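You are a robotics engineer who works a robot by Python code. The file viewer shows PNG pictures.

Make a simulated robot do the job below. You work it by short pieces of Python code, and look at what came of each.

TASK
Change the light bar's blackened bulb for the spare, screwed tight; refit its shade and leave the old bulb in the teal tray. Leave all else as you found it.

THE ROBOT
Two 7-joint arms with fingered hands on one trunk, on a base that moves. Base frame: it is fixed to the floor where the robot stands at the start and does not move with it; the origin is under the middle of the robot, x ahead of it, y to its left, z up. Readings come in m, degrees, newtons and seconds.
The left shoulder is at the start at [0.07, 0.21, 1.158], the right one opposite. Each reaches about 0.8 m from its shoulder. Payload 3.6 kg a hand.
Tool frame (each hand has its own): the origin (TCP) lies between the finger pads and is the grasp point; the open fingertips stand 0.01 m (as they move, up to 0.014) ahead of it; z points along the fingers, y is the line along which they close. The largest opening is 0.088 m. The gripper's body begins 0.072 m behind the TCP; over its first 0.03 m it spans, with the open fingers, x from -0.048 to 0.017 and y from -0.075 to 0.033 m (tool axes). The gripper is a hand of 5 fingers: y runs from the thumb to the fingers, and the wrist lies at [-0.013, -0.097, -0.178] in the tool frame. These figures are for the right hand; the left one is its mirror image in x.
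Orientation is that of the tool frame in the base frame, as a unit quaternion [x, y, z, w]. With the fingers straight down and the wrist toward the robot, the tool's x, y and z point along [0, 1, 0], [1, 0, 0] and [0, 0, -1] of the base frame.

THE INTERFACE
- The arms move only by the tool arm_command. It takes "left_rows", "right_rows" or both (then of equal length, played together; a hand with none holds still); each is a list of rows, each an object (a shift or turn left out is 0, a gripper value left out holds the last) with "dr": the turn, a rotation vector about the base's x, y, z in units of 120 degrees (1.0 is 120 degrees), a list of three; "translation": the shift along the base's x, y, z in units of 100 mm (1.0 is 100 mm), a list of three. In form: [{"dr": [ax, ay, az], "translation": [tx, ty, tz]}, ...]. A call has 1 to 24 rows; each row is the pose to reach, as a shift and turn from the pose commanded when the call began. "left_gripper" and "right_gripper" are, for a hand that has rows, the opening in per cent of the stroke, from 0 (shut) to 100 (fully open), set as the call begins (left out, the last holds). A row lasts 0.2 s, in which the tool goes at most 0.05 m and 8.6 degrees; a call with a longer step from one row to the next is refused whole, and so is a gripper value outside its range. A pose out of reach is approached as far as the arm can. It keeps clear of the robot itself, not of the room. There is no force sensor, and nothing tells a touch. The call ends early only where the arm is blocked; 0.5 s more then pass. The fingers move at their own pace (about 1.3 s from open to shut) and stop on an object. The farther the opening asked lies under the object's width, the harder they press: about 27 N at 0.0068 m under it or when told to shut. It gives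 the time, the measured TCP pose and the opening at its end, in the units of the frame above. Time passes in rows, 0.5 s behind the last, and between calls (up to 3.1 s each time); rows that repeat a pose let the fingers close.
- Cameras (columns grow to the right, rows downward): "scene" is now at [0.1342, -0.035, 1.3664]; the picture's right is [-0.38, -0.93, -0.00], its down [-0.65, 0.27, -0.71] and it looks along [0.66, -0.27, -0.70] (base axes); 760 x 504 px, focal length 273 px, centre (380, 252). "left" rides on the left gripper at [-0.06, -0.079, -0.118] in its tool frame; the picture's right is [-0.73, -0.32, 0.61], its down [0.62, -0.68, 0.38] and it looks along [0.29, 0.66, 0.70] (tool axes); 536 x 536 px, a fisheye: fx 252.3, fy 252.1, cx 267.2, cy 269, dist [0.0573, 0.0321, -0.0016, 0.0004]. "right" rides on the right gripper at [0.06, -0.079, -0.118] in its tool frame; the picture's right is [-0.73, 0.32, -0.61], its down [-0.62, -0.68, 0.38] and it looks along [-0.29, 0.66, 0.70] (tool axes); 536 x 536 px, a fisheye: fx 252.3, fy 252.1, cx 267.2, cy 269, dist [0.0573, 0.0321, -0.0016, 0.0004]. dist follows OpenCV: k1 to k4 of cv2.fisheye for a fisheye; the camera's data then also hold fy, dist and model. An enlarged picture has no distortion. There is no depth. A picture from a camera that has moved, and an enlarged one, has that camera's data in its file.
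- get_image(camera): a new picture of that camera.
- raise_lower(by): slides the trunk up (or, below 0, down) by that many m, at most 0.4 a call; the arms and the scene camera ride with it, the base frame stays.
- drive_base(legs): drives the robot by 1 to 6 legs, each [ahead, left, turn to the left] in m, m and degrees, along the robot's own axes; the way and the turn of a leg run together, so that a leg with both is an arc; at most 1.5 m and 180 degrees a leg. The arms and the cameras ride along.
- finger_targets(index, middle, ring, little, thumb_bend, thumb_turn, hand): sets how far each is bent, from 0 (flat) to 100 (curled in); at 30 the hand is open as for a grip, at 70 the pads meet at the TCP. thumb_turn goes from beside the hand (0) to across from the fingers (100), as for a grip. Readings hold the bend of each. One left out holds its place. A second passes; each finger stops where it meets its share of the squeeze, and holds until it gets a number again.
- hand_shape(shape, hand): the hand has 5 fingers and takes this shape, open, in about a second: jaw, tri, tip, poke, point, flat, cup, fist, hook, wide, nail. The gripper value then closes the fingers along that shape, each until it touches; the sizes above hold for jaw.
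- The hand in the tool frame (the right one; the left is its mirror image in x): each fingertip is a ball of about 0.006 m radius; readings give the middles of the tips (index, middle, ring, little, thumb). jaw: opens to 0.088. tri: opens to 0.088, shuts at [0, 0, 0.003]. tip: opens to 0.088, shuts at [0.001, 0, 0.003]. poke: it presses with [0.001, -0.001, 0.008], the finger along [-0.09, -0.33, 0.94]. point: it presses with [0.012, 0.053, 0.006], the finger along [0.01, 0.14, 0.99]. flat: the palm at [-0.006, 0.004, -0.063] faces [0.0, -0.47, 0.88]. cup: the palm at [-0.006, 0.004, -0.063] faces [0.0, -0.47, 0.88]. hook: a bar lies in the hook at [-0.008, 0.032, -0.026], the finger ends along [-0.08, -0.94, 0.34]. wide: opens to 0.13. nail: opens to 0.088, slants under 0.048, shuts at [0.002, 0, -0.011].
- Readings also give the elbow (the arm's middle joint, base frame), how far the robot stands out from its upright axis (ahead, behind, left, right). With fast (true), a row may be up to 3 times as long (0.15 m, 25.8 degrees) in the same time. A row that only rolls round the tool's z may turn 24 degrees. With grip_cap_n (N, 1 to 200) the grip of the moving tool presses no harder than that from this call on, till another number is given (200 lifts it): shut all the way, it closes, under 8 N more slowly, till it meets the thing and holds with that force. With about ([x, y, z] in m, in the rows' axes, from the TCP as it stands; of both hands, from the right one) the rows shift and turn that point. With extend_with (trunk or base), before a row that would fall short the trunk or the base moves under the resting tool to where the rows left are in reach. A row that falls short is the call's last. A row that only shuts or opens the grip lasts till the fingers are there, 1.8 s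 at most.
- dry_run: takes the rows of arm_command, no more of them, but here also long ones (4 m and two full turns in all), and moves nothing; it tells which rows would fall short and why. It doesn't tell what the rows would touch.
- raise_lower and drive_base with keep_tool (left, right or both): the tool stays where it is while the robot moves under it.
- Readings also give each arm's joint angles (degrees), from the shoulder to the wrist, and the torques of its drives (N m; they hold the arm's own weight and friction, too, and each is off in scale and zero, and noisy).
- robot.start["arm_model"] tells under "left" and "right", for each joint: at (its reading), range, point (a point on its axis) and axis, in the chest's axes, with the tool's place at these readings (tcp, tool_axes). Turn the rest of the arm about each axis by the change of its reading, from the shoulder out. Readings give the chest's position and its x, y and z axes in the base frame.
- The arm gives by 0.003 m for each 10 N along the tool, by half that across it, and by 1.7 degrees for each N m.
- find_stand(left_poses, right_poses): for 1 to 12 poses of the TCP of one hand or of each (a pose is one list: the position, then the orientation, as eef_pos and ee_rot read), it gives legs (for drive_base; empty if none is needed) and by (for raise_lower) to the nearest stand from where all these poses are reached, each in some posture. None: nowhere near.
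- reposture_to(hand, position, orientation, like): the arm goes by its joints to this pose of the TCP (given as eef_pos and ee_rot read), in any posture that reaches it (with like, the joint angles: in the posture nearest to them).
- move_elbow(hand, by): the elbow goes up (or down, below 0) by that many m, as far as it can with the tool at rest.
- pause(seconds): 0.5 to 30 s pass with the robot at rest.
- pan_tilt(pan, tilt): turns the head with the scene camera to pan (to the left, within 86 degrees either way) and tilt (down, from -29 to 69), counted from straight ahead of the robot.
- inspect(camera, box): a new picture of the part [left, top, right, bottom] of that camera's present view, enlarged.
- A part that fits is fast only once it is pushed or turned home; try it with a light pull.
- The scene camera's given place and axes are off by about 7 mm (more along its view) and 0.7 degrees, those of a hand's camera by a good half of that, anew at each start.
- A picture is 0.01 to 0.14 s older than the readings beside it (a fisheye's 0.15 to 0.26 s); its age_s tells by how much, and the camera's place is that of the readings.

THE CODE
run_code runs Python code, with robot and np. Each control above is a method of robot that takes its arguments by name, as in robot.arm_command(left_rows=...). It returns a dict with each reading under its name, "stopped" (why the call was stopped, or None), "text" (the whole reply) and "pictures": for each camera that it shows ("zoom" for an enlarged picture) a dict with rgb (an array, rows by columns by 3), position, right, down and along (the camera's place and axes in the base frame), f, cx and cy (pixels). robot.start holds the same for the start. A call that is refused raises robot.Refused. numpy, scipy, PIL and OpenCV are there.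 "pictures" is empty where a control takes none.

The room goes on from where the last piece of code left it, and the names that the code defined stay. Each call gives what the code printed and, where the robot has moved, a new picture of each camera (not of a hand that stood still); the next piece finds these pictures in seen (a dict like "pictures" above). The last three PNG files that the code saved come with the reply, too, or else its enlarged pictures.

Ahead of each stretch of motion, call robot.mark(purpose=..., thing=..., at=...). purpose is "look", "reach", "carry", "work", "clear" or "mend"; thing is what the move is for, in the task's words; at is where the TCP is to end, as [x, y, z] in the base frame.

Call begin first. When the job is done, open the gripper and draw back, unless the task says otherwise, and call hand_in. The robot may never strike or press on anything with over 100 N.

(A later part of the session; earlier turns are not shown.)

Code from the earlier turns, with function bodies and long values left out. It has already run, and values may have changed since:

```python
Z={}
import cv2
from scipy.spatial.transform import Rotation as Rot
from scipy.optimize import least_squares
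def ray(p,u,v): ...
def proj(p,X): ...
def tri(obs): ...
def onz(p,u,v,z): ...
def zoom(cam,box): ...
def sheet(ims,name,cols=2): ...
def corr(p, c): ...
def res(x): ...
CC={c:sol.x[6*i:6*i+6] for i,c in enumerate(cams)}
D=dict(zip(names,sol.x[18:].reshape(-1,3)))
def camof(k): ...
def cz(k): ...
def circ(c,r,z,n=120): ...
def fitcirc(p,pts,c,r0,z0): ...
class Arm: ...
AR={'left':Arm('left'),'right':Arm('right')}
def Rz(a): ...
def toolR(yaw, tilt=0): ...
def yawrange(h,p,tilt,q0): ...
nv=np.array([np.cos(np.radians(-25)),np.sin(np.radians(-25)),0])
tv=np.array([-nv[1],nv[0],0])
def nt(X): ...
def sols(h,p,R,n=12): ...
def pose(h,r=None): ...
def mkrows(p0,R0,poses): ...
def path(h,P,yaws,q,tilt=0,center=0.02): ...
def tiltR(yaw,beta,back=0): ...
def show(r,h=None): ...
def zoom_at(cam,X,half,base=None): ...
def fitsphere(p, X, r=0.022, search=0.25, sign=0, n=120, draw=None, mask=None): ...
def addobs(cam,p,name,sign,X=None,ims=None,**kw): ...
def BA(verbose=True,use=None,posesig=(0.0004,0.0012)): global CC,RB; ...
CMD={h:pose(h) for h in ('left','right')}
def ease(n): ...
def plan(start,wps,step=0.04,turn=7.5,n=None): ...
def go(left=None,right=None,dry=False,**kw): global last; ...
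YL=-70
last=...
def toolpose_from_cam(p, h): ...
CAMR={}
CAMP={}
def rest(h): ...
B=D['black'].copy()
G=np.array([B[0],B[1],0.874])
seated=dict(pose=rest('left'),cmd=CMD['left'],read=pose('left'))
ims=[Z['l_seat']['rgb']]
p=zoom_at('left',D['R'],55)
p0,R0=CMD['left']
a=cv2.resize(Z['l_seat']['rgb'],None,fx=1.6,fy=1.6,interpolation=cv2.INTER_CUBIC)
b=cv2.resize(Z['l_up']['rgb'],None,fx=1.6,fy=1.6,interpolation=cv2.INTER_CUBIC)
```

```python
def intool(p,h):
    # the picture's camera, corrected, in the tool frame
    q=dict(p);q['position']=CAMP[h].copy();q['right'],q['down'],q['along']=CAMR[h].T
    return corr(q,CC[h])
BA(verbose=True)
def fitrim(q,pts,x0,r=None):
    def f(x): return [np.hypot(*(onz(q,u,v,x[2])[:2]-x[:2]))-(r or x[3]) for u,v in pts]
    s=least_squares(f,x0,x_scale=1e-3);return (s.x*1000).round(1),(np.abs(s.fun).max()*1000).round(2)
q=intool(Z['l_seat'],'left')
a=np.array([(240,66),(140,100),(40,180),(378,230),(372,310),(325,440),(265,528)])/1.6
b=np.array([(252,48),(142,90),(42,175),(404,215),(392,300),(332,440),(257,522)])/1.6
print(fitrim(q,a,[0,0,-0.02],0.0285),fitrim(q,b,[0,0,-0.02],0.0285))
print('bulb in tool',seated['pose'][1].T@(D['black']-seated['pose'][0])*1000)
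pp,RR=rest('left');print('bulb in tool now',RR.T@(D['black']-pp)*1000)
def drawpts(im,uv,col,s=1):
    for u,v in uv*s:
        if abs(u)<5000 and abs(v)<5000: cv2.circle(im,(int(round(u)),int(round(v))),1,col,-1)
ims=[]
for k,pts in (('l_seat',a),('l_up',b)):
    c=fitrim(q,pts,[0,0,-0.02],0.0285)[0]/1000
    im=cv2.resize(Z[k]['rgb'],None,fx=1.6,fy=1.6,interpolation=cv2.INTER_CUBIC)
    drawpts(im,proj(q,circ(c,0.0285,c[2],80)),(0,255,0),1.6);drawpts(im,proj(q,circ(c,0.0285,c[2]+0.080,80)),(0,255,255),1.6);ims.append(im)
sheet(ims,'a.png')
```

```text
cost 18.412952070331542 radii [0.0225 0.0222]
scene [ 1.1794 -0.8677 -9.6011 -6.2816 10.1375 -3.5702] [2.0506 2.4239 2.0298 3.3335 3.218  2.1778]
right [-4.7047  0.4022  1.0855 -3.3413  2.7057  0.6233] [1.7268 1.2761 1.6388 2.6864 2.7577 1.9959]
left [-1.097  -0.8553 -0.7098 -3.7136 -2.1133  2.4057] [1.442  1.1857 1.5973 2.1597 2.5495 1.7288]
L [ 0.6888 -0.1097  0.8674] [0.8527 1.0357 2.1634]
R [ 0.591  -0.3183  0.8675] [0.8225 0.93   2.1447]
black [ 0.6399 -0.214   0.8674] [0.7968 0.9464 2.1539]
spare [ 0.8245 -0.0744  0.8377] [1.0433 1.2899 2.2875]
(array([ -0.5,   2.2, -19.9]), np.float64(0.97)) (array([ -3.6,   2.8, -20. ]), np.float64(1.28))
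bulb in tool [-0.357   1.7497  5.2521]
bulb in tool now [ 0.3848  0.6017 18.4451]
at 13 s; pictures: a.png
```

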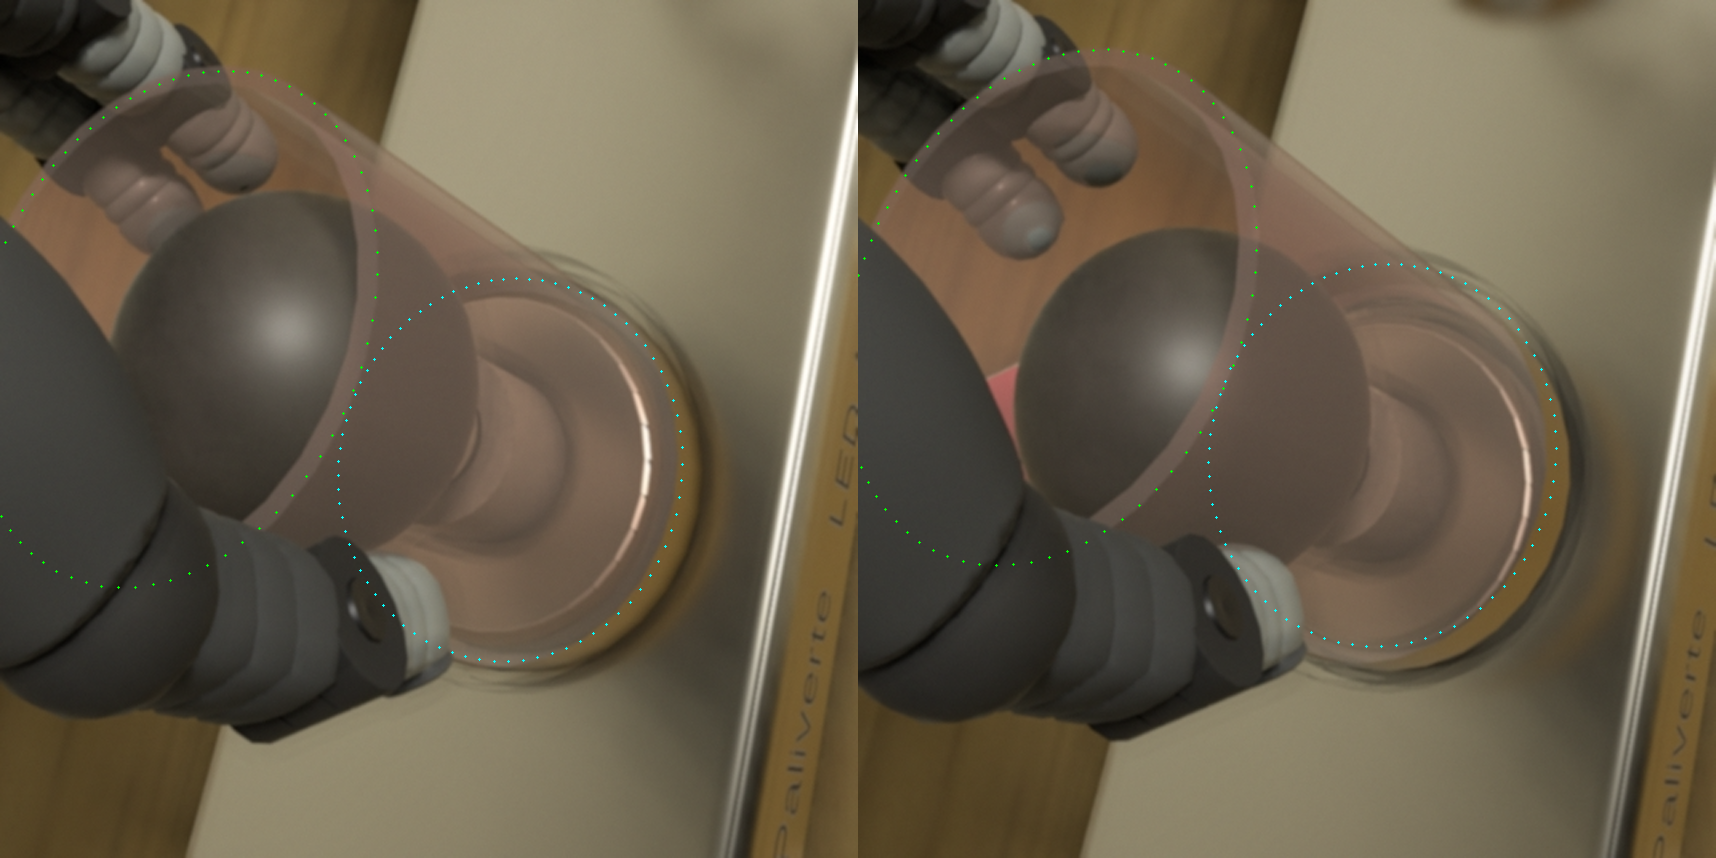

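```python
p0,R0=CMD['left']
off=R0@np.array([0.0012,-0.0018,0])
go(left=[(p0+off*k+[0,0,z],R0) for k,z in ((0.6,0.005),(1,0.016),(1,0.030),(1,0.040))])
Z['l_up3']=zoom('left',[225,245,375,395])
sheet([cv2.resize(Z[k]['rgb'],None,fx=1.6,fy=1.6,interpolation=cv2.INTER_CUBIC) for k in ('l_up','l_up3')],'a.png')
print(last['left_fingertips'])
```

```text
left rows 4 at [ 0.6395 -0.2119  0.9269] err mm [-0.9  0.3 -0.1] rot err [0.   0.   0.04] w 0.0492
   q [92.8, 8.4, -114.5, 108.0, 45.1, -50.4, 76.8] tq [19.23, -0.7, 4.17, -0.69, -0.19, 0.1, -0.06] bend [47.0, 47.0, 100.0, 100.0, 48.0, 99.0]
[[-0.0078, 0.0319, 0.0034], [0.0072, 0.0304, 0.0025], [0.0205, -0.0037, -0.0538], [0.0307, -0.0057, -0.0593], [-0.0003, -0.0321, 0.0034]]
at 15 s; pictures: scene, left, a.png
```

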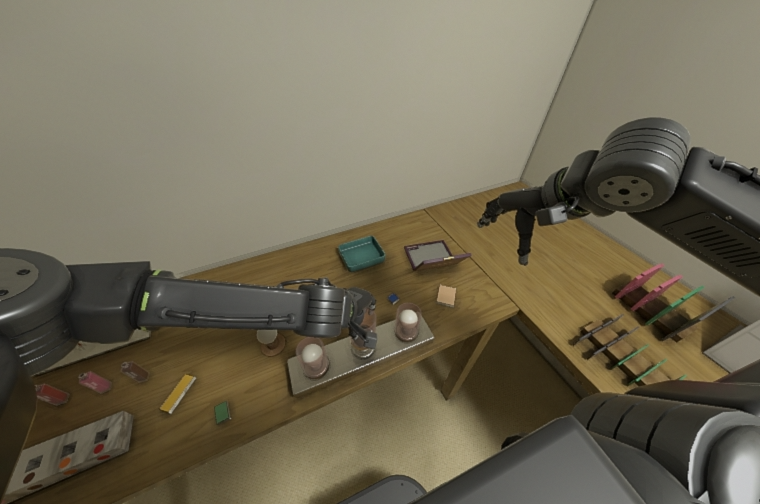

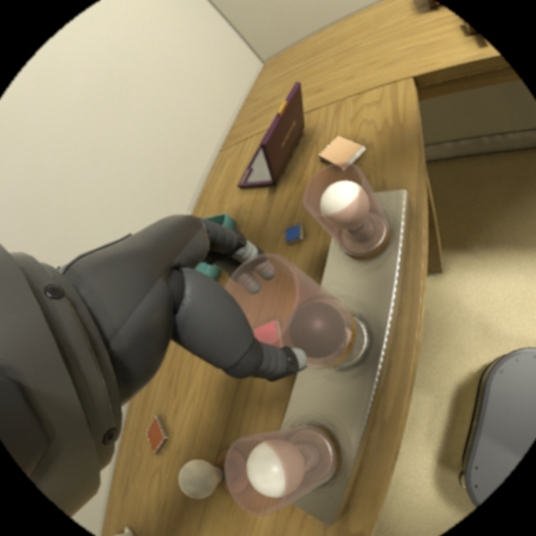

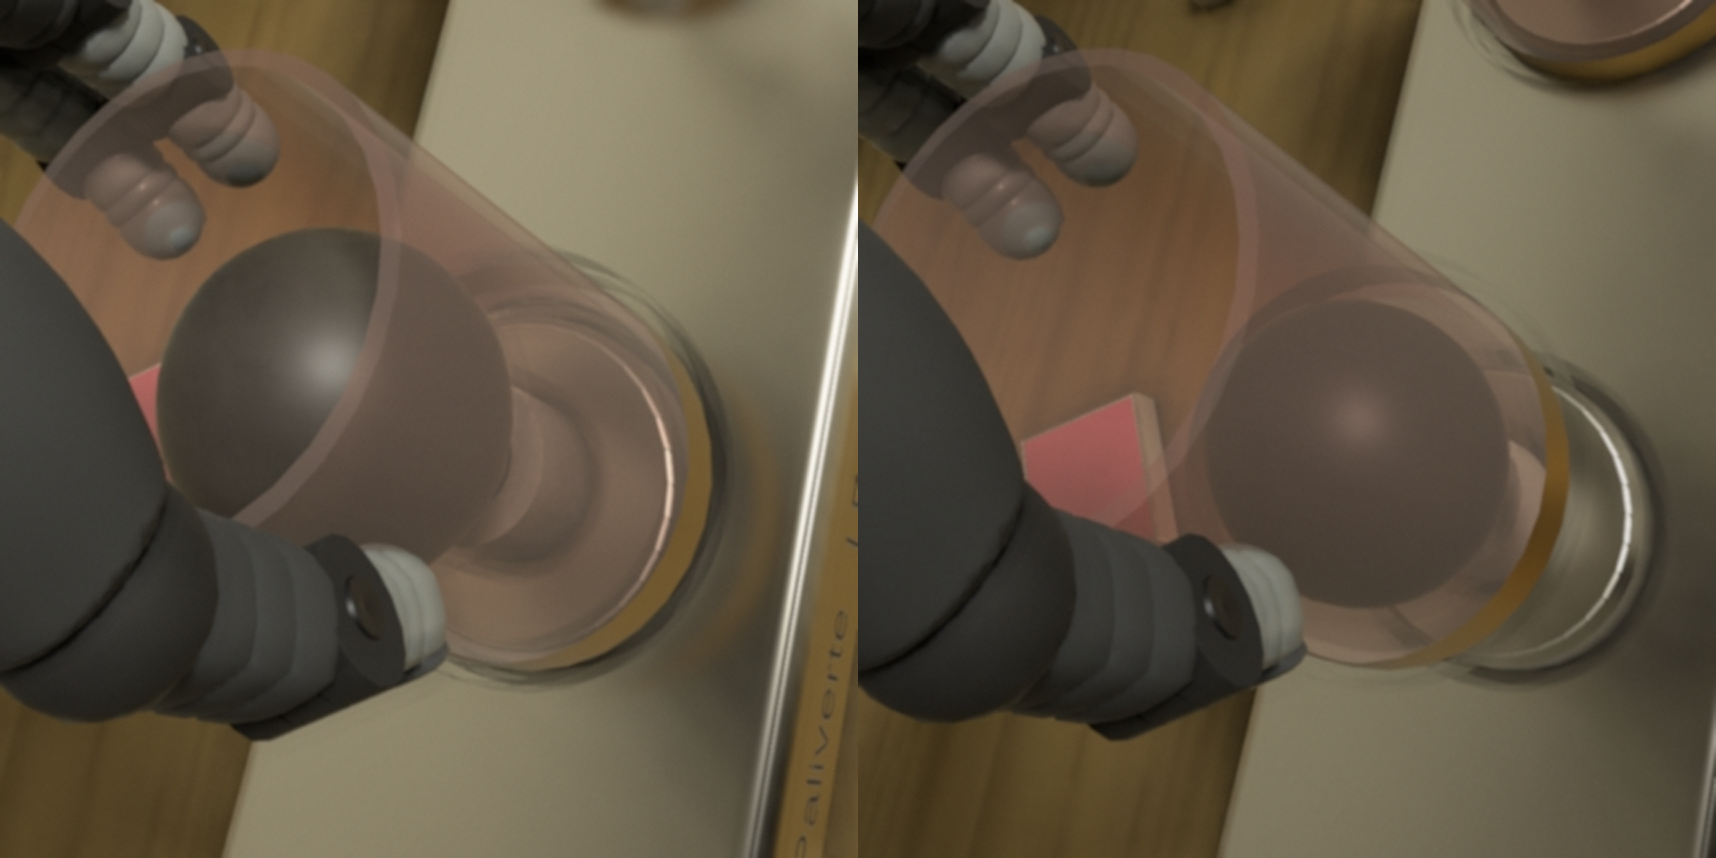

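```python
B=D['black'].copy()
def NT(n,t,z): 
    X=B+n*nv+t*tv;X[2]=z;return X
p0,R0=CMD['left']
PARK=NT(0.0,0.35,0.875)
ps=plan(CMD['left'],[(p0+[0,0,0.035],R0),(p0+[0,0,0.058]+0.012*tv,R0),(NT(0,0.12,0.995),R0),(NT(0,0.24,0.975),R0),(PARK,R0)],step=0.03)
print(np.array([nt(p) for p,R in ps]).round(3))
r=go(left=ps,dry=True)
if 'every row' in r['text']:
    robot.mark(purpose='carry',thing='the shade',at=[float(x) for x in PARK])
    go(left=ps)
```

```text
[[-0.     0.002  0.934]
 [-0.     0.002  0.957]
 [-0.     0.011  0.983]
 [-0.     0.04   0.99 ]
 [-0.     0.069  0.993]
 [-0.     0.099  0.995]
 [ 0.     0.128  0.995]
 [ 0.     0.158  0.993]
 [ 0.     0.187  0.988]
 [ 0.     0.216  0.982]
 [ 0.     0.244  0.974]
 [ 0.     0.27   0.961]
 [ 0.     0.294  0.943]
 [ 0.     0.315  0.922]
 [ 0.     0.333  0.899]
 [ 0.     0.346  0.881]
 [-0.     0.35   0.875]]
every row is in reach
left rows 17 at [0.7864 0.1044 0.8754] err mm [-1.4  1.2  0.4] rot err [0.   0.   0.04] w 0.0495
   q [90.6, 71.7, -124.9, 120.6, 58.1, -24.7, 18.9] tq [11.05, -1.26, 3.75, 1.17, -0.04, 0.31, 0.05] bend [46.0, 47.0, 100.0, 100.0, 48.0, 100.0]
at 19 s; pictures: scene, left
```

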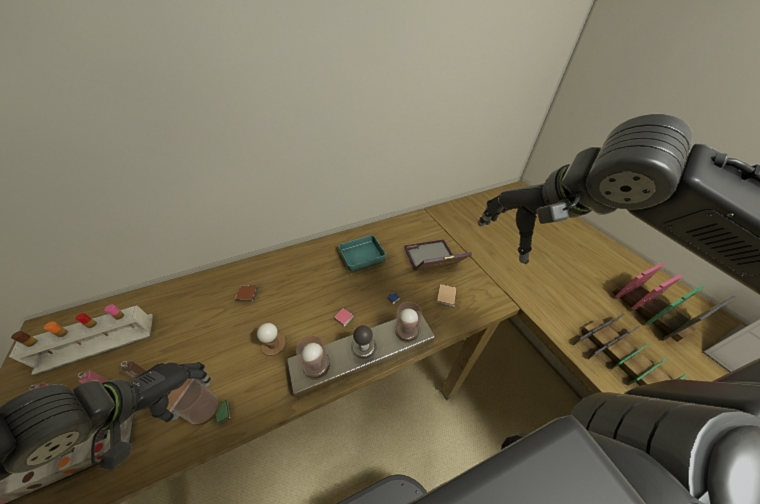

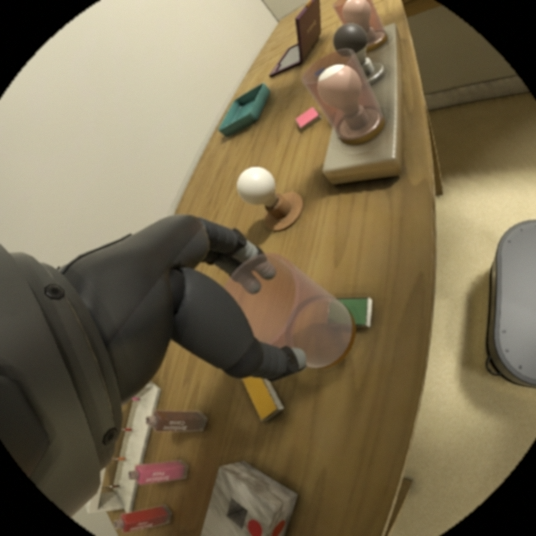

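```python
ims=[]
for cam,nm,sg,hf in [('scene','black',1,32),('right','black',1,35),('left','spare',-1,45),('left','black',1,30)]:
    X=D[nm]-[0,0,0.015]
    p=zoom_at(cam,X,hf);Z[cam[0]+'4_'+nm]=p
    ims.append(p['rgb'])
    if not(cam=='left' and nm=='black'): addobs(cam,p,nm,sg)
sheet(ims,'a.png')
Z['l_park']=zoom('left',[225,245,375,395])
sheet([Z['l_up3']['rgb'],Z['l_park']['rgb']],'b.png')
BA()
```

```text
scene black [379.8 230.4] pred [378.8 228.7] n 116 r 0.02231
right black [295.8 261.5] pred [301.3 263.5] n 109 r 0.02217
left spare [237.5 239.3] pred [229.2 245.2] n 88 r 0.02257
cost 21.802672603483487 radii [0.0224 0.0222]
scene [ 1.7052 -0.4873 -9.4616 -6.0114  7.7328 -5.5252] [2.0209 2.3814 1.9952 3.2645 3.1499 1.9656]
right [-4.6489  0.2482  1.2847 -1.4208  2.0656 -1.4144] [1.7495 1.2295 1.6801 2.3726 2.6672 1.7212]
left [-1.1874 -0.4225 -1.1083 -6.2757 -4.0403  0.6078] [1.4497 1.1483 1.6509 1.8434 2.6322 1.4605]
L [ 0.6883 -0.1087  0.8678] [0.7408 0.938  2.149 ]
R [ 0.5913 -0.3174  0.8677] [0.7503 0.8828 2.1417]
black [ 0.6398 -0.213   0.8678] [0.7179 0.8873 2.1415]
spare [ 0.8237 -0.073   0.8382] [0.7789 1.1101 2.2239]
at 19 s; pictures: a.png, b.png
```

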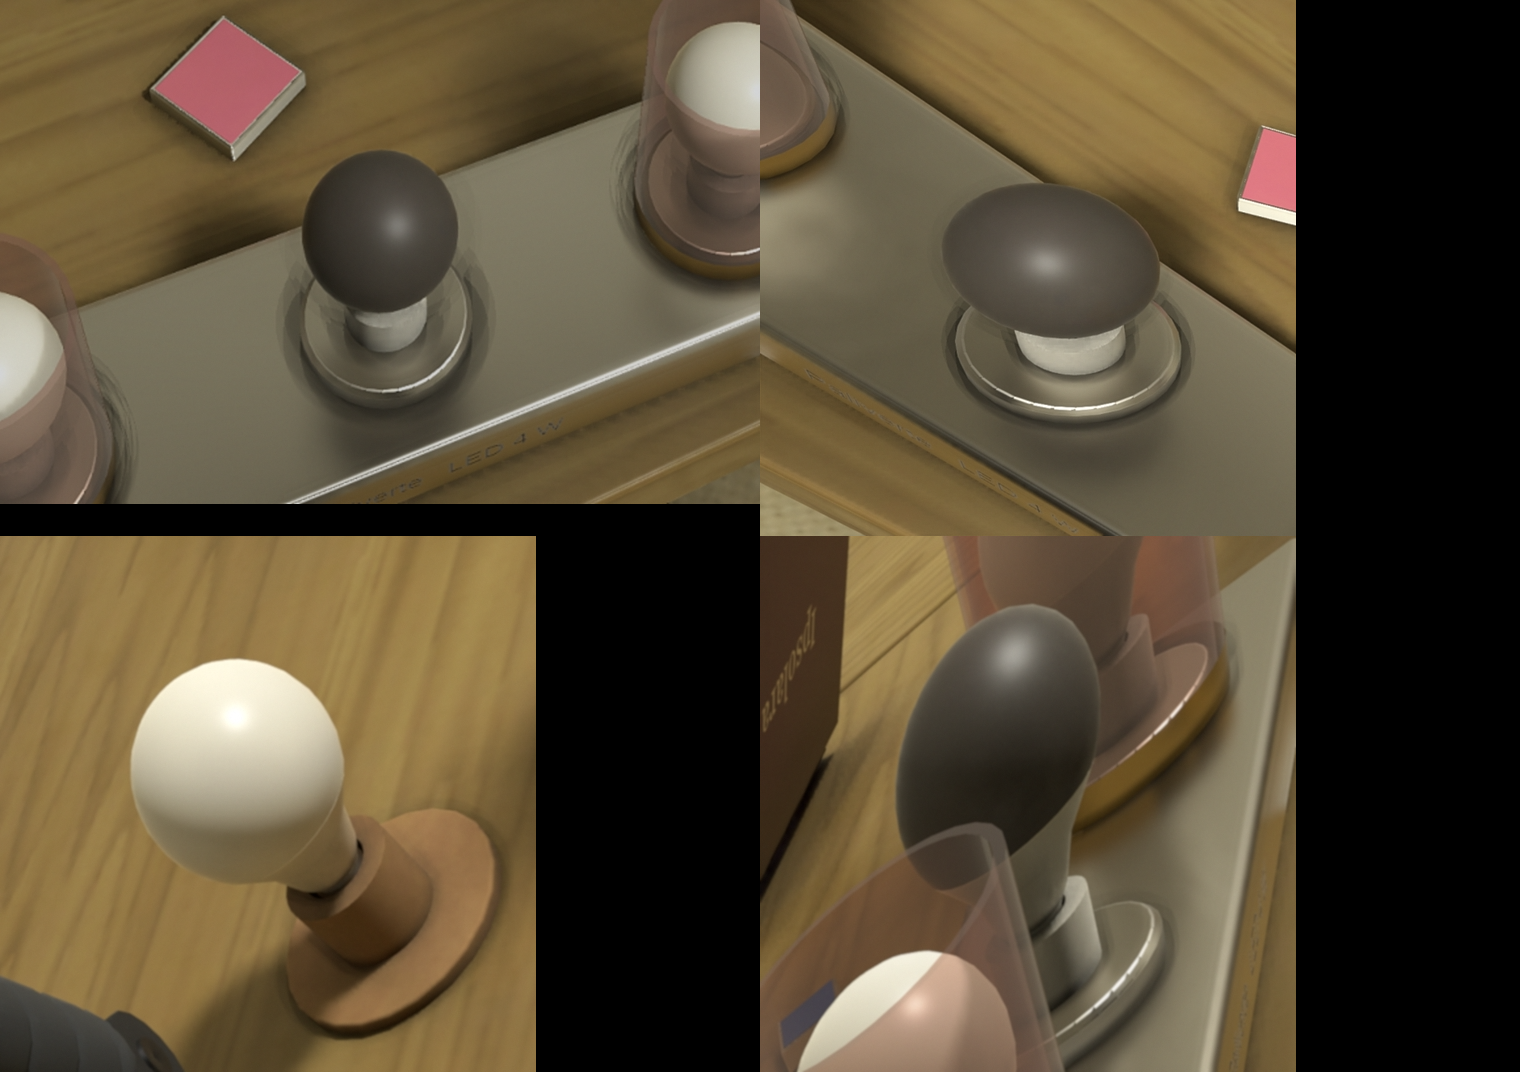

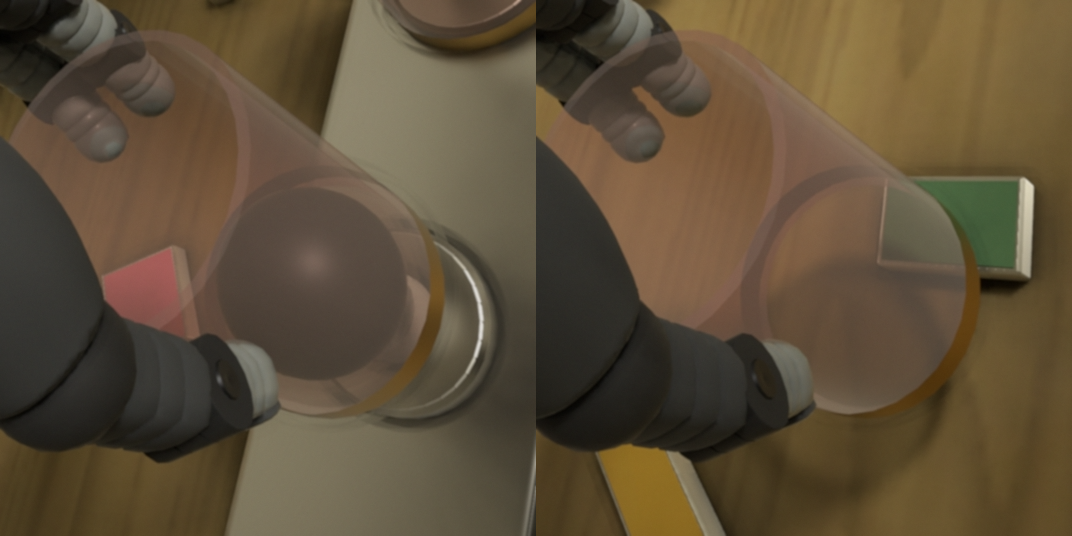

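```python
def chest(r=None):
    r=r or last
    return np.array(r['chest position']),np.array(r['chest axes']).T
def tochest(p,R):
    c,M=chest();M=Rot.from_matrix(M).as_matrix();return M.T@(p-c),M.T@R
qn=np.radians(last['right_joint angles'])
c,M=chest();pp,RR,_,_=AR['right'].fk(qn);print(c+M@pp,last['right_eef_pos'])
B=D['black'].copy()
for yw,z in ((-15,0.98),(0,0.98),(-15,0.868)):
    P,R=tochest(np.array([B[0],B[1],z]),toolR(yw))
    ss=sorted(sols('right',P,R,n=40),key=lambda q:q[0])
    prev=None
    for q in ss:
        if prev is not None and np.abs(q-prev).max()<0.2: continue
        prev=q
        tr=np.array([c+M@AR['right'].fk(qn+(q-qn)*t)[0] for t in np.linspace(0,1,30)])
        a,b=tr[0],tr[-1];u=(b-a)/np.linalg.norm(b-a)
        print(yw,z,np.degrees(q).round(0),'elbow',AR['right'].fk(q)[3][3].round(2),'dev',np.linalg.norm(np.cross(tr-a,u),axis=1).max().round(2),'minz',tr[:,2].min().round(3))
```

```text
[ 0.4843 -0.3982  1.1329] [0.4852, -0.4018, 1.132]
-15 0.98 [-61. 141.  44. 137.  42. -57. 105.] elbow [ 0.3  -0.39  0.1 ] dev 0.05 minz 0.98
-15 0.98 [ -57.  144.   40.  137. -139.   54.  -71.] elbow [ 0.3  -0.37  0.12] dev 0.27 minz 0.98
-15 0.98 [-56. 145.  38. 137.  41. -53. 110.] elbow [ 0.3  -0.37  0.13] dev 0.05 minz 0.98
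-15 0.98 [ 78.  53. -92. 137.  41. -79.  79.] elbow [ 0.27 -0.43 -0.04] dev 0.04 minz 0.98
-15 0.98 [  79.   52.  -92.  137. -139.   79. -101.] elbow [ 0.27 -0.43 -0.04] dev 0.25 minz 0.98
-15 0.98 [ 79.  53. -92. 137.  41. -79.  79.] elbow [ 0.27 -0.43 -0.04] dev 0.04 minz 0.98
-15 0.98 [  84.   52.  -97.  137. -139.   77.  -98.] elbow [ 0.28 -0.43 -0.03] dev 0.25 minz 0.98
-15 0.98 [  87.   52. -101.  137.   42.  -75.   83.] elbow [ 0.28 -0.43 -0.02] dev 0.04 minz 0.98
-15 0.98 [ 108.   46. -124.  137. -137.   65.  -84.] elbow [ 0.29 -0.41  0.06] dev 0.28 minz 0.979
0 0.98 [-60. 136.  41. 136.  41. -45.  88.] elbow [ 0.28 -0.41  0.1 ] dev 0.05 minz 0.98
0 0.98 [-51. 145.  31. 136.  35. -38. 101.] elbow [ 0.29 -0.37  0.14] dev 0.07 minz 0.98
0 0.98 [ 50.  53. -60. 136.  43. -79.  48.] elbow [ 0.23 -0.44 -0.12] dev 0.06 minz 0.98
0 0.98 [  70.   57.  -82.  136. -135.   70. -122.] elbow [ 0.25 -0.45 -0.06] dev 0.24 minz 0.98
0 0.98 [ 75.  57. -88. 136.  46. -68.  60.] elbow [ 0.25 -0.45 -0.05] dev 0.04 minz 0.98
0 0.98 [  85.   57.  -99.  136. -134.   64. -115.] elbow [ 0.26 -0.45 -0.02] dev 0.25 minz 0.98
0 0.98 [  90.   56. -104.  136.   46.  -61.   67.] elbow [ 0.26 -0.45 -0.  ] dev 0.03 minz 0.98
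0 0.98 [ 104.   53. -120.  136.   45.  -55.   75.] elbow [ 0.27 -0.44  0.04] dev 0.06 minz 0.98
-15 0.868 [ 26.  44. -56. 127.  16. -79.  55.] elbow [ 0.19 -0.4  -0.21] dev 0.11 minz 0.868
-15 0.868 [  35.   47.  -66.  127. -162.   77. -117.] elbow [ 0.21 -0.41 -0.18] dev 0.18 minz 0.868
-15 0.868 [ 40.  48. -72. 127.  19. -76.  66.] elbow [ 0.22 -0.42 -0.17] dev 0.09 minz 0.868
-15 0.868 [  54.   50.  -88.  127. -160.   72. -104.] elbow [ 0.25 -0.42 -0.13] dev 0.2 minz 0.868
-15 0.868 [  73.   48. -109.  127. -158.   68.  -91.] elbow [ 0.28 -0.42 -0.07] dev 0.23 minz 0.868
-15 0.868 [  76.   48. -112.  127.   22.  -67.   91.] elbow [ 0.28 -0.42 -0.07] dev 0.06 minz 0.868
at 19 s; pictures: none, as the robot has not moved
```

```python
robot.mark(purpose='reach',thing='the blackened bulb',at=[float(B[0]),float(B[1]),0.868])
last=robot.hand_shape(shape='tri',hand='right')
tp=np.array([B[0],B[1],0.965]);R=toolR(-10)
last=robot.reposture_to(hand='right',position=[float(x) for x in tp],orientation=[float(x) for x in Rot.from_matrix(R).as_quat()],like=[74,53,-90,135,38,-75,74])
show(last);print(last['right_fingertips'])
CMD['right']=(tp,R)
print(rest('right')[0])
```

```text
stopped None clock 24.7 base [0.306, 0.0735, -25.1] chest [0.3107, 0.0719, 1.2194]
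left [0.7869, 0.104, 0.8751] [0.985, 0.174, -0.001, 0.0] w 0.0496 bend [47.0, 48.0, 100.0, 100.0, 49.0, 100.0]
   q [89.1, 72.1, -123.1, 120.7, 58.3, -25.2, 18.2] tq [11.83, -0.12, 3.19, 1.07, -0.03, 0.35, -0.01] elbow [0.6872, 0.4428, 1.2022]
right [0.64, -0.213, 0.9646] [0.765, 0.643, 0.003, 0.0] w 0.0864 bend [31.0, 30.0, 95.0, 96.0, 30.0, 97.0]
   q [70.8, 54.0, -87.1, 136.6, 38.0, -75.8, 71.8] tq [9.63, 1.03, 4.97, 1.4, -0.5, 0.14, 0.08] elbow [0.3593, -0.4381, 1.1529]
[[0.0069, 0.0494, 0.0016], [-0.007, 0.05, 0.0026], [-0.0208, -0.0057, -0.0461], [-0.0308, -0.0074, -0.0522], [0.0001, -0.0497, 0.0006]]
[ 0.6414 -0.2129  0.9659]
at 25 s; pictures: scene, right
```

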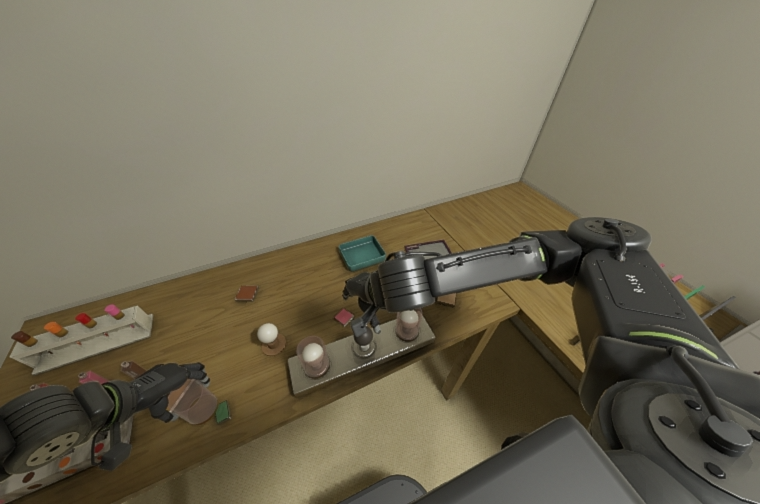

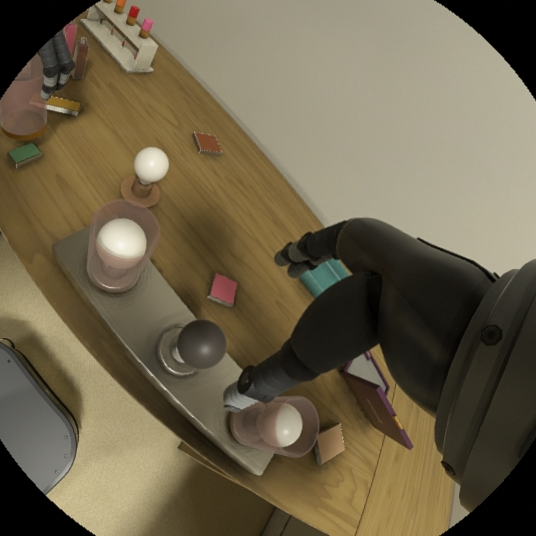

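```python
ims=[]
for nm,sg in [('black',1),('L',-1),('R',-1),('spare',-1)]:
    p=zoom_at('right',D[nm],45);Z['r5_'+nm]=p
    addobs('right',p,nm,sg,ims=ims)
sheet(ims,'a.png');BA()
B=D['black'].copy()
for y0,y1 in ((-25,155),(-35,175),(-45,195)):
    ps=[(B+[0,0,0.03],toolR(y0)),(B,toolR(y0))]+[(B,toolR(y)) for y in np.linspace(y0,y1,5)[1:]]+[(B,toolR(y)) for y in np.linspace(y1,y0,5)[1:]]+[(B,toolR(y)) for y in np.linspace(y0,y1,5)[1:]]
    print(y0,y1);go(right=ps,dry=True)
```

```text
right black [288.5 252.6] pred [291.8 250.8] n 120 r 0.02244
right L [295.9 278.4] pred [300.6 281.7] n 120 r 0.02253
right R [261.4 246. ] pred [261.7 240.4] n 112 r 0.02262
right spare [303.4 297.8] pred [304.5 302.1] n 117 r 0.02241
cost 25.610773716812794 radii [0.0224 0.0222]
scene [ 2.3984 -0.5711 -9.7897 -6.023   6.4812 -5.4186] [2.0056 2.3998 2.0413 3.2169 3.066  1.9088]
right [-4.1013  0.5301  2.105   0.0654 -0.4028 -1.5791] [1.6099 1.1268 1.7698 2.0107 2.0403 1.5045]
left [-1.1538 -0.5666 -1.7708 -6.936  -5.124   0.8086] [1.5043 1.1611 1.7611 1.7054 2.5036 1.4121]
L [ 0.6881 -0.1083  0.8684] [0.7223 0.8784 2.3007]
R [ 0.5911 -0.317   0.8683] [0.7518 0.8466 2.2945]
black [ 0.6395 -0.2127  0.8683] [0.7138 0.8461 2.2973]
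spare [ 0.8234 -0.0725  0.839 ] [0.751  1.0218 2.3508]
-25 155
every row is in reach
-35 175
right hand would fall short: row 6, 7, 14 (row 6: joint 6, 7 at its end (1 is at the shoulder); short by 0.002 m and 86.0 degrees; another posture of the arm reaches the last pose; with extend_with the robot looks for a place from which the rows are in reach)
-45 195
right hand would fall short: row 6, 7, 14 (row 6: joint 6, 7 at its end (1 is at the shoulder); short by 0.001 m and 66.0 degrees; another posture of the arm reaches the last pose; with extend_with the robot looks for a place from which the rows are in reach)
at 25 s; pictures: scene, a.png
```

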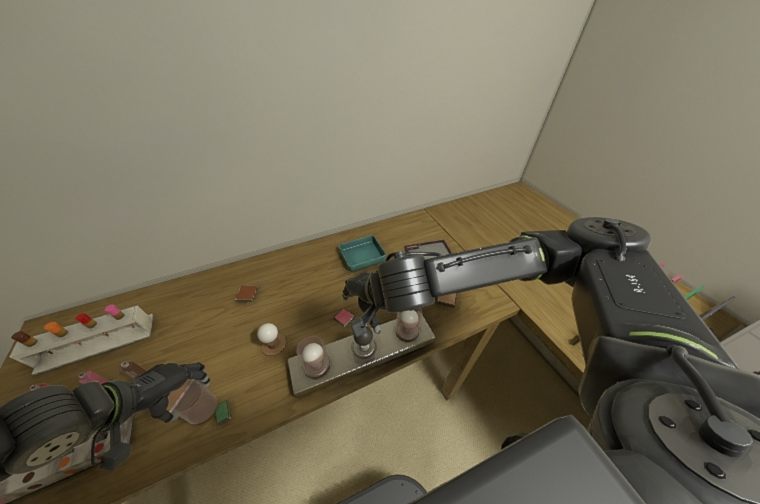

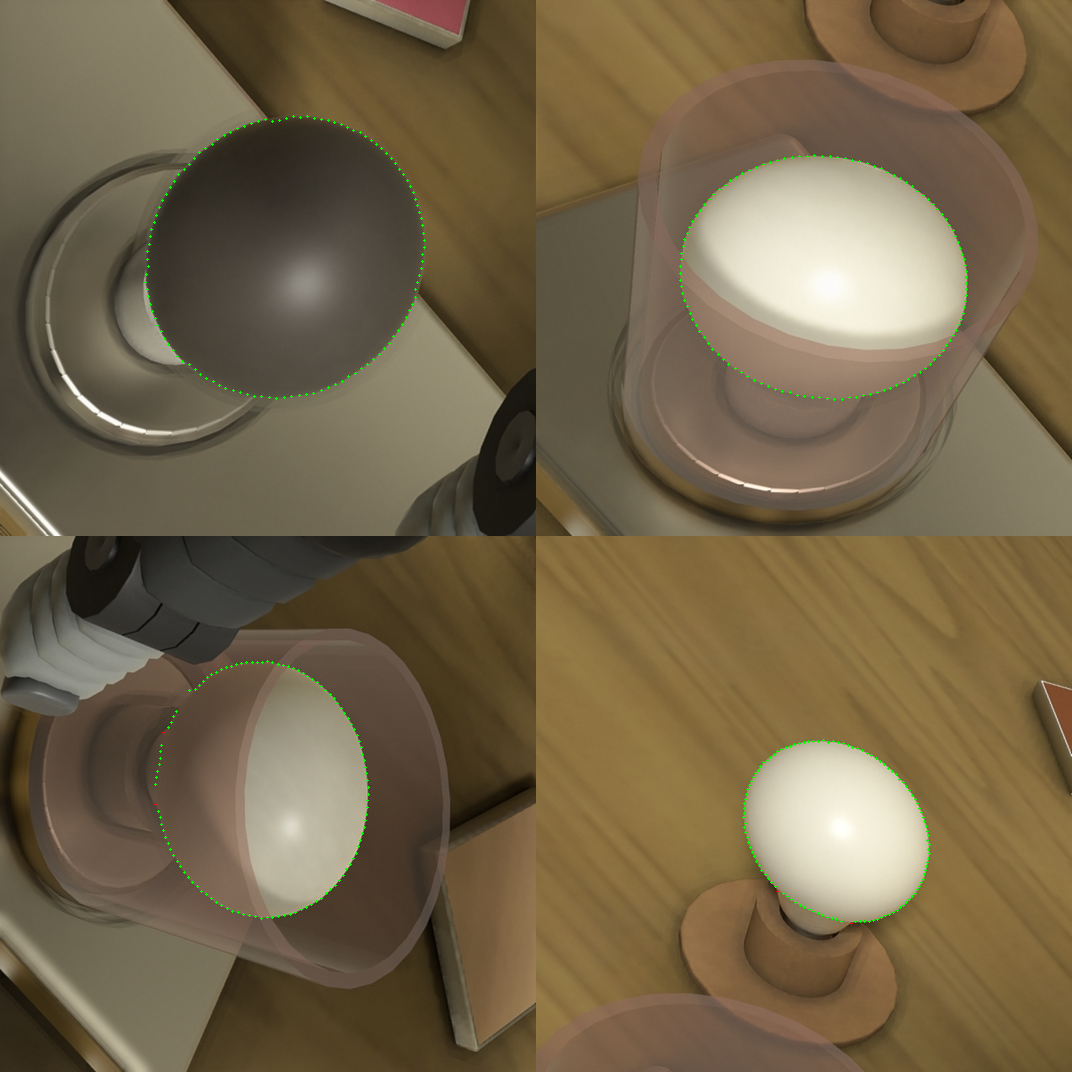

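```python
for y0,y1 in ((-25,165),(-25,175),(-25,185),(-35,155),(-45,155),(-55,155),(-30,170)):
    ps=[(B+[0,0,0.03],toolR(y0)),(B,toolR(y0))]+[(B,toolR(y)) for y in np.linspace(y0,y1,8)[1:]]+[(B,toolR(y)) for y in np.linspace(y1,y0,8)[1:]]+[(B,toolR(y)) for y in np.linspace(y0,y1,8)[1:]]
    print(y0,y1,end=' ');r=go(right=ps,dry=True)
print(r.keys())
# own model, least joint motion
q=np.radians(last['right_joint angles'])
for y in [-25]+list(range(-25,186,15))+list(range(170,-26,-15)):
    P,R=tochest(B,toolR(y));q,ok=AR['right'].ik(P,R,q,center=0.0,margin=0.5);print(y,ok,np.degrees(q).round(0))
```

```text
-25 165 every row is in reach
-25 175 right hand would fall short: row 9, 10, 23 (row 9: joint 6, 7 at its end (1 is at the shoulder); short by 0.002 m and 85.0 degrees; another posture of the arm reaches the last pose; with extend_with the robot looks for a place from which the rows are in reach)
-25 185 right hand would fall short: row 9, 10, 23 (row 9: joint 6, 7 at its end (1 is at the shoulder); short by 0.001 m and 77.0 degrees; another posture of the arm reaches the last pose; with extend_with the robot looks for a place from which the rows are in reach)
-35 155 every row is in reach
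-45 155 every row is in reach
-55 155 every row is in reach
-30 170 right hand would fall short: row 9, 10, 23 (row 9: joint 6, 7 at its end (1 is at the shoulder); short by 0.002 m and 91.0 degrees; another posture of the arm reaches the last pose; with extend_with the robot looks for a place from which the rows are in reach)
dict_keys(['stopped', 'text', 'right hand would fall short', 'right fingertips at the last pose, as now bent (base frame)', 'pictures'])
-25 True [ 58.  47. -93. 127.  20. -80.  89.]
-25 True [ 58.  47. -93. 127.  20. -80.  89.]
-10 True [ 61.  51. -96. 127.  22. -66.  76.]
5 True [ 65.  54. -99. 126.  28. -53.  61.]
20 True [  71.   56. -104.  122.   39.  -41.   41.]
35 True [  80.   55. -112.  118.   58.  -30.   16.]
50 True [  87.   51. -121.  113.   88.  -25.  -19.]
65 True [  84.   50. -116.  107.  109.  -33.  -51.]
80 True [  81.   47. -111.  101.  117.  -45.  -71.]
95 True [  80.   43. -108.   95.  121.  -56.  -85.]
110 True [  80.   38. -108.   90.  122.  -66.  -97.]
125 True [  80.   34. -108.   86.  121.  -74. -109.]
140 True [  82.   29. -111.   83.  121.  -80. -120.]
155 True [  90.   21. -124.   81.  127.  -80. -134.]
170 True [  94.   15. -131.   81.  128.  -80. -146.]
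185 True [  98.   10. -137.   83.  127.  -80. -156.]
170 True [  97.   13. -136.   81.  133.  -78. -148.]
155 True [  97.   16. -136.   81.  138.  -74. -140.]
140 True [  97.   20. -135.   83.  142.  -68. -131.]
125 True [  97.   24. -136.   86.  146.  -61. -122.]
110 True [  98.   29. -137.   90.  149.  -52. -113.]
95 True [ 100.   32. -139.   95.  151.  -42. -104.]
80 True [ 102.   35. -142.  101.  152.  -30.  -94.]
65 True [ 105.   36. -146.  107.  155.  -17.  -85.]
50 True [ 105.   39. -146.  113.  110.   -6.  -30.]
35 True [  91.   51. -126.  118.   54.  -23.   26.]
20 True [  80.   54. -114.  122.   37.  -37.   48.]
5 True [  73.   53. -108.  126.   27.  -51.   66.]
-10 True [  69.   50. -104.  127.   22.  -65.   81.]
-25 True [  66.   46. -101.  127.   21.  -78.   94.]
at 25 s; pictures: scene
```

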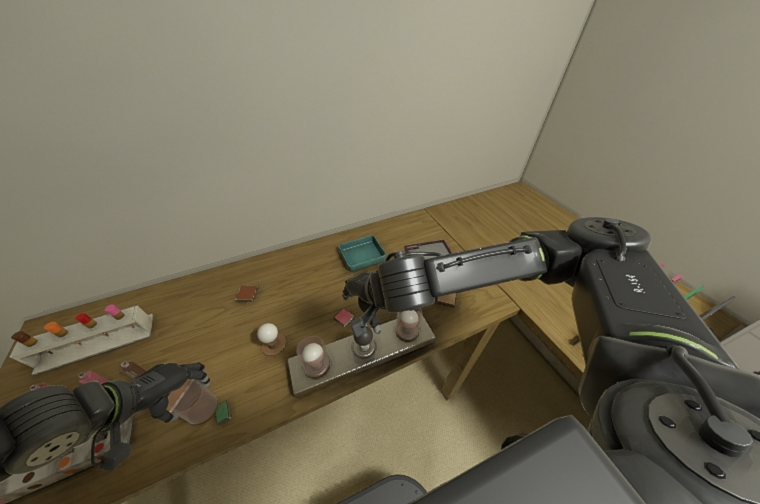

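```python
def mkrows(p0,R0,poses):
    out=[];prev=np.zeros(3)
    for p,R in poses:
        v=Rot.from_matrix(R@R0.T).as_rotvec(degrees=True);a=np.linalg.norm(v)
        if a>1e-6:
            v=min([v,v-v/a*360],key=lambda w:np.linalg.norm(w-prev))
        prev=v
        out.append({'translation':[float(x) for x in (p-p0)*10],'dr':[float(x) for x in v/120]})
    return out
Y0,Y1=-30,150
G=np.array([B[0],B[1],0.867])
pr=pose('right')[0];rr=rest('right')[0];CMD['right']=((pr+rr)/2,CMD['right'][1])
ps=plan(CMD['right'],[(G+[0,0,0.035],toolR(Y0+3)),(G,toolR(Y0))],step=0.025)
r=go(right=ps+[(G,toolR(y)) for y in np.linspace(Y0,Y1+30,8)[1:]],dry=True)
go(right=ps,right_gripper=72)
ims=[]
for nm,sg in [('black',1),('L',-1),('spare',-1)]:
    p=zoom_at('right',D[nm],60,base=last['pictures']['right']);Z['r6_'+nm]=p
    addobs('right',p,nm,sg,ims=ims)
sheet(ims,'a.png',3);BA()
pp,RR=rest('right');print(pp,'bulb in tool',RR.T@(D['black']-pp)*1000);print(last['right_fingertips'])
```

```text
every row is in reach
right rows 6 at [ 0.6377 -0.2124  0.8645] err mm [-1.8  0.3 -2.5] rot err [0.14 0.21 0.1 ] w 0.0619
   q [76.8, 41.8, -114.2, 127.2, 23.6, -79.1, 107.2] tq [11.27, -0.04, 4.48, 1.88, -0.36, -0.1, 0.11] bend [41.0, 41.0, 95.0, 96.0, 42.0, 99.0]
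Traceback (most recent call last):
  File "code29", line 19, in <module>
    p=zoom_at('right',D[nm],60,base=last['pictures']['right']);Z['r6_'+nm]=p
                                    ~~~~~~~~~~~~~~~~^^^^^^^^^
KeyError: 'right'
at 27 s; pictures: scene, right
```

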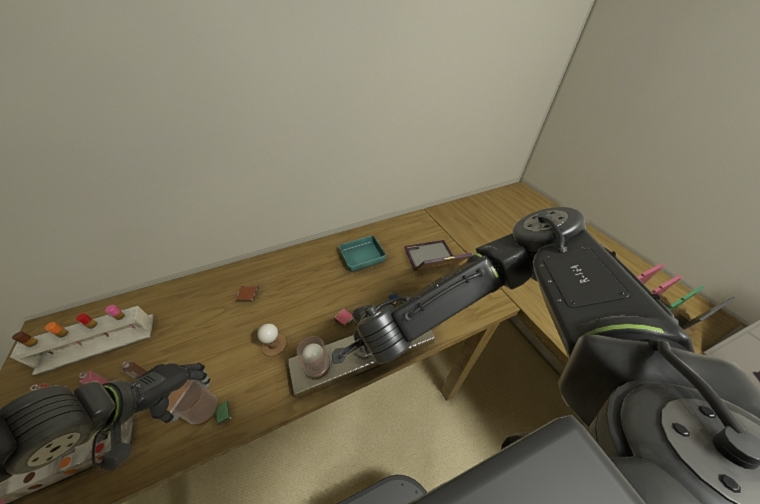

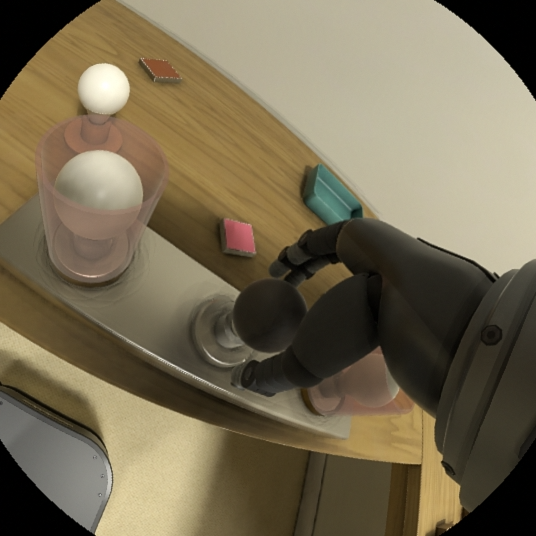

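```python
def snap(cam): return robot.get_image(camera=cam)['pictures'][cam]
ims=[]
for nm,sg in [('black',1),('L',-1),('spare',-1)]:
    p=zoom_at('right',D[nm],60);Z['r6_'+nm]=p
    addobs('right',p,nm,sg,ims=ims)
sheet(ims,'a.png',3);BA()
pp,RR=rest('right');print(pp,'bulb in tool',RR.T@(D['black']-pp)*1000);print(last['right_fingertips'])
def globe_in_tool(p,h,X0,sign,r,ims=None,**kw):
    q=intool(p,h);im=p['rgb'].copy();f=fitsphere(q,np.array(X0),r=r,sign=sign,draw=im,**kw)
    if ims is not None: ims.append(im)
    return q['position']+f['d']*r/np.sin(f['al']),f
print(globe_in_tool(Z['r6_black'],'right',[0,0,-0.003],1,RB[1]))
```

```text
right black [272.4 267.1] pred [270.6 258.7] n 99 r 0.02227
right L [322.4 314.2] pred [322.9 307.5] n 120 r 0.02253
right spare [410.7 383.7] pred [411.5 382.2] n 92 r 0.02237
cost 28.68206415073564 radii [0.0224 0.0222]
scene [ 2.6291 -0.6697 -9.6255 -6.6185  5.8517 -5.7855] [1.9825 2.392  2.0549 3.1917 2.992  1.901 ]
right [-4.3794  0.1156  2.0657 -0.4742 -0.8385 -1.7583] [1.5371 1.0979 1.7386 1.988  1.6741 1.4266]
left [-0.9588 -0.3889 -1.99   -7.3301 -5.3493  0.7173] [1.491  1.1345 1.7617 1.6643 2.418  1.399 ]
L [ 0.6877 -0.108   0.8685] [0.6906 0.8207 2.2901]
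R [ 0.5909 -0.3166  0.8684] [0.7274 0.7715 2.2852]
black [ 0.6393 -0.2123  0.8685] [0.6863 0.7814 2.2853]
spare [ 0.8231 -0.0721  0.8389] [0.7203 0.9436 2.3354]
[ 0.6383 -0.2131  0.8677] bulb in tool [ 1.1773  0.4916 -0.8295]
[[0.0073, 0.0385, 0.0035], [-0.0064, 0.0385, 0.0029], [-0.0209, -0.0051, -0.047], [-0.0305, -0.0056, -0.0517], [-0.0001, -0.0384, 0.0023]]
(array([ 0.0009, -0.0002, -0.0009]), {'d': array([-0.4083,  0.5232,  0.748 ]), 'al': np.float64(0.14741657146477527), 'uv': array([272.4324, 267.1399]), 'n': 103})
at 27 s; pictures: a.png
```

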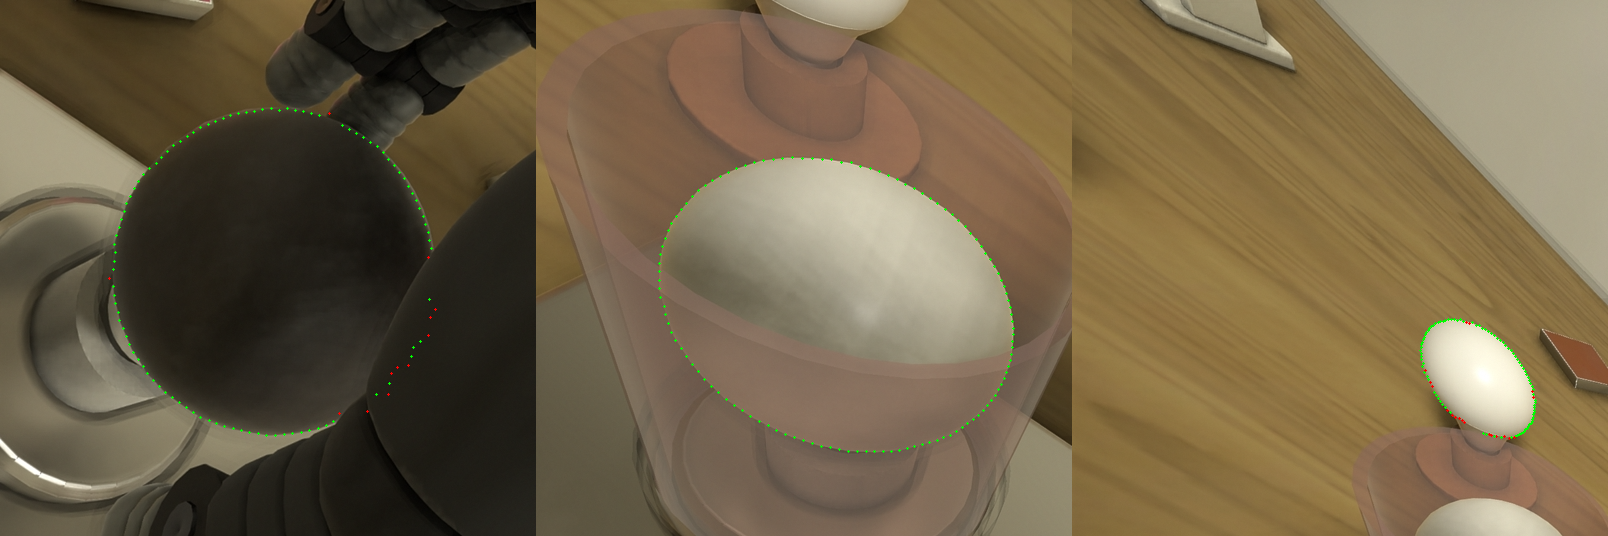

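```python
B=D['black'].copy()
CMD['right']=(np.array([0.6383,-0.2129,0.8672]),CMD['right'][1])
G=np.array([B[0],B[1],0.8675])
LB=[322,12,392,92]
LREF=zoom('left',LB)
robot.mark(purpose='work',thing='the blackened bulb',at=[float(x) for x in G])
go(right=[(G,toolR(Y0))]*1,right_gripper=0,grip_cap_n=18)
go_ok=last['right_width']
print(last['right_fingertips'])
RBX=[185,240,345,400]
a=zoom('right',RBX);ims=[]
print(globe_in_tool(a,'right',[0,0,-0.001],1,RB[1],ims)[0]*1000, rest('right')[0])
b=zoom('left',LB)
sheet([ims[0],LREF['rgb'],b['rgb']],'a.png',3)
```

```text
right rows 1 at [ 0.639  -0.211   0.8672] err mm [-0.3  1.3 -0.3] rot err [0.14 0.21 0.1 ] w 0.0445
   q [77.0, 41.6, -114.0, 127.1, 23.9, -79.3, 107.1] tq [10.79, 0.04, 4.61, 1.75, -0.44, -0.16, 0.11] bend [52.0, 50.0, 95.0, 96.0, 49.0, 100.0]
[[0.0079, 0.0257, 0.0023], [-0.0069, 0.0279, 0.0031], [-0.0209, -0.0051, -0.047], [-0.0305, -0.0056, -0.0517], [-0.0002, -0.029, 0.002]]
[-0.2444 -0.5715  0.3327] [ 0.6403 -0.212   0.8674]
at 28 s; pictures: scene, right, a.png
```

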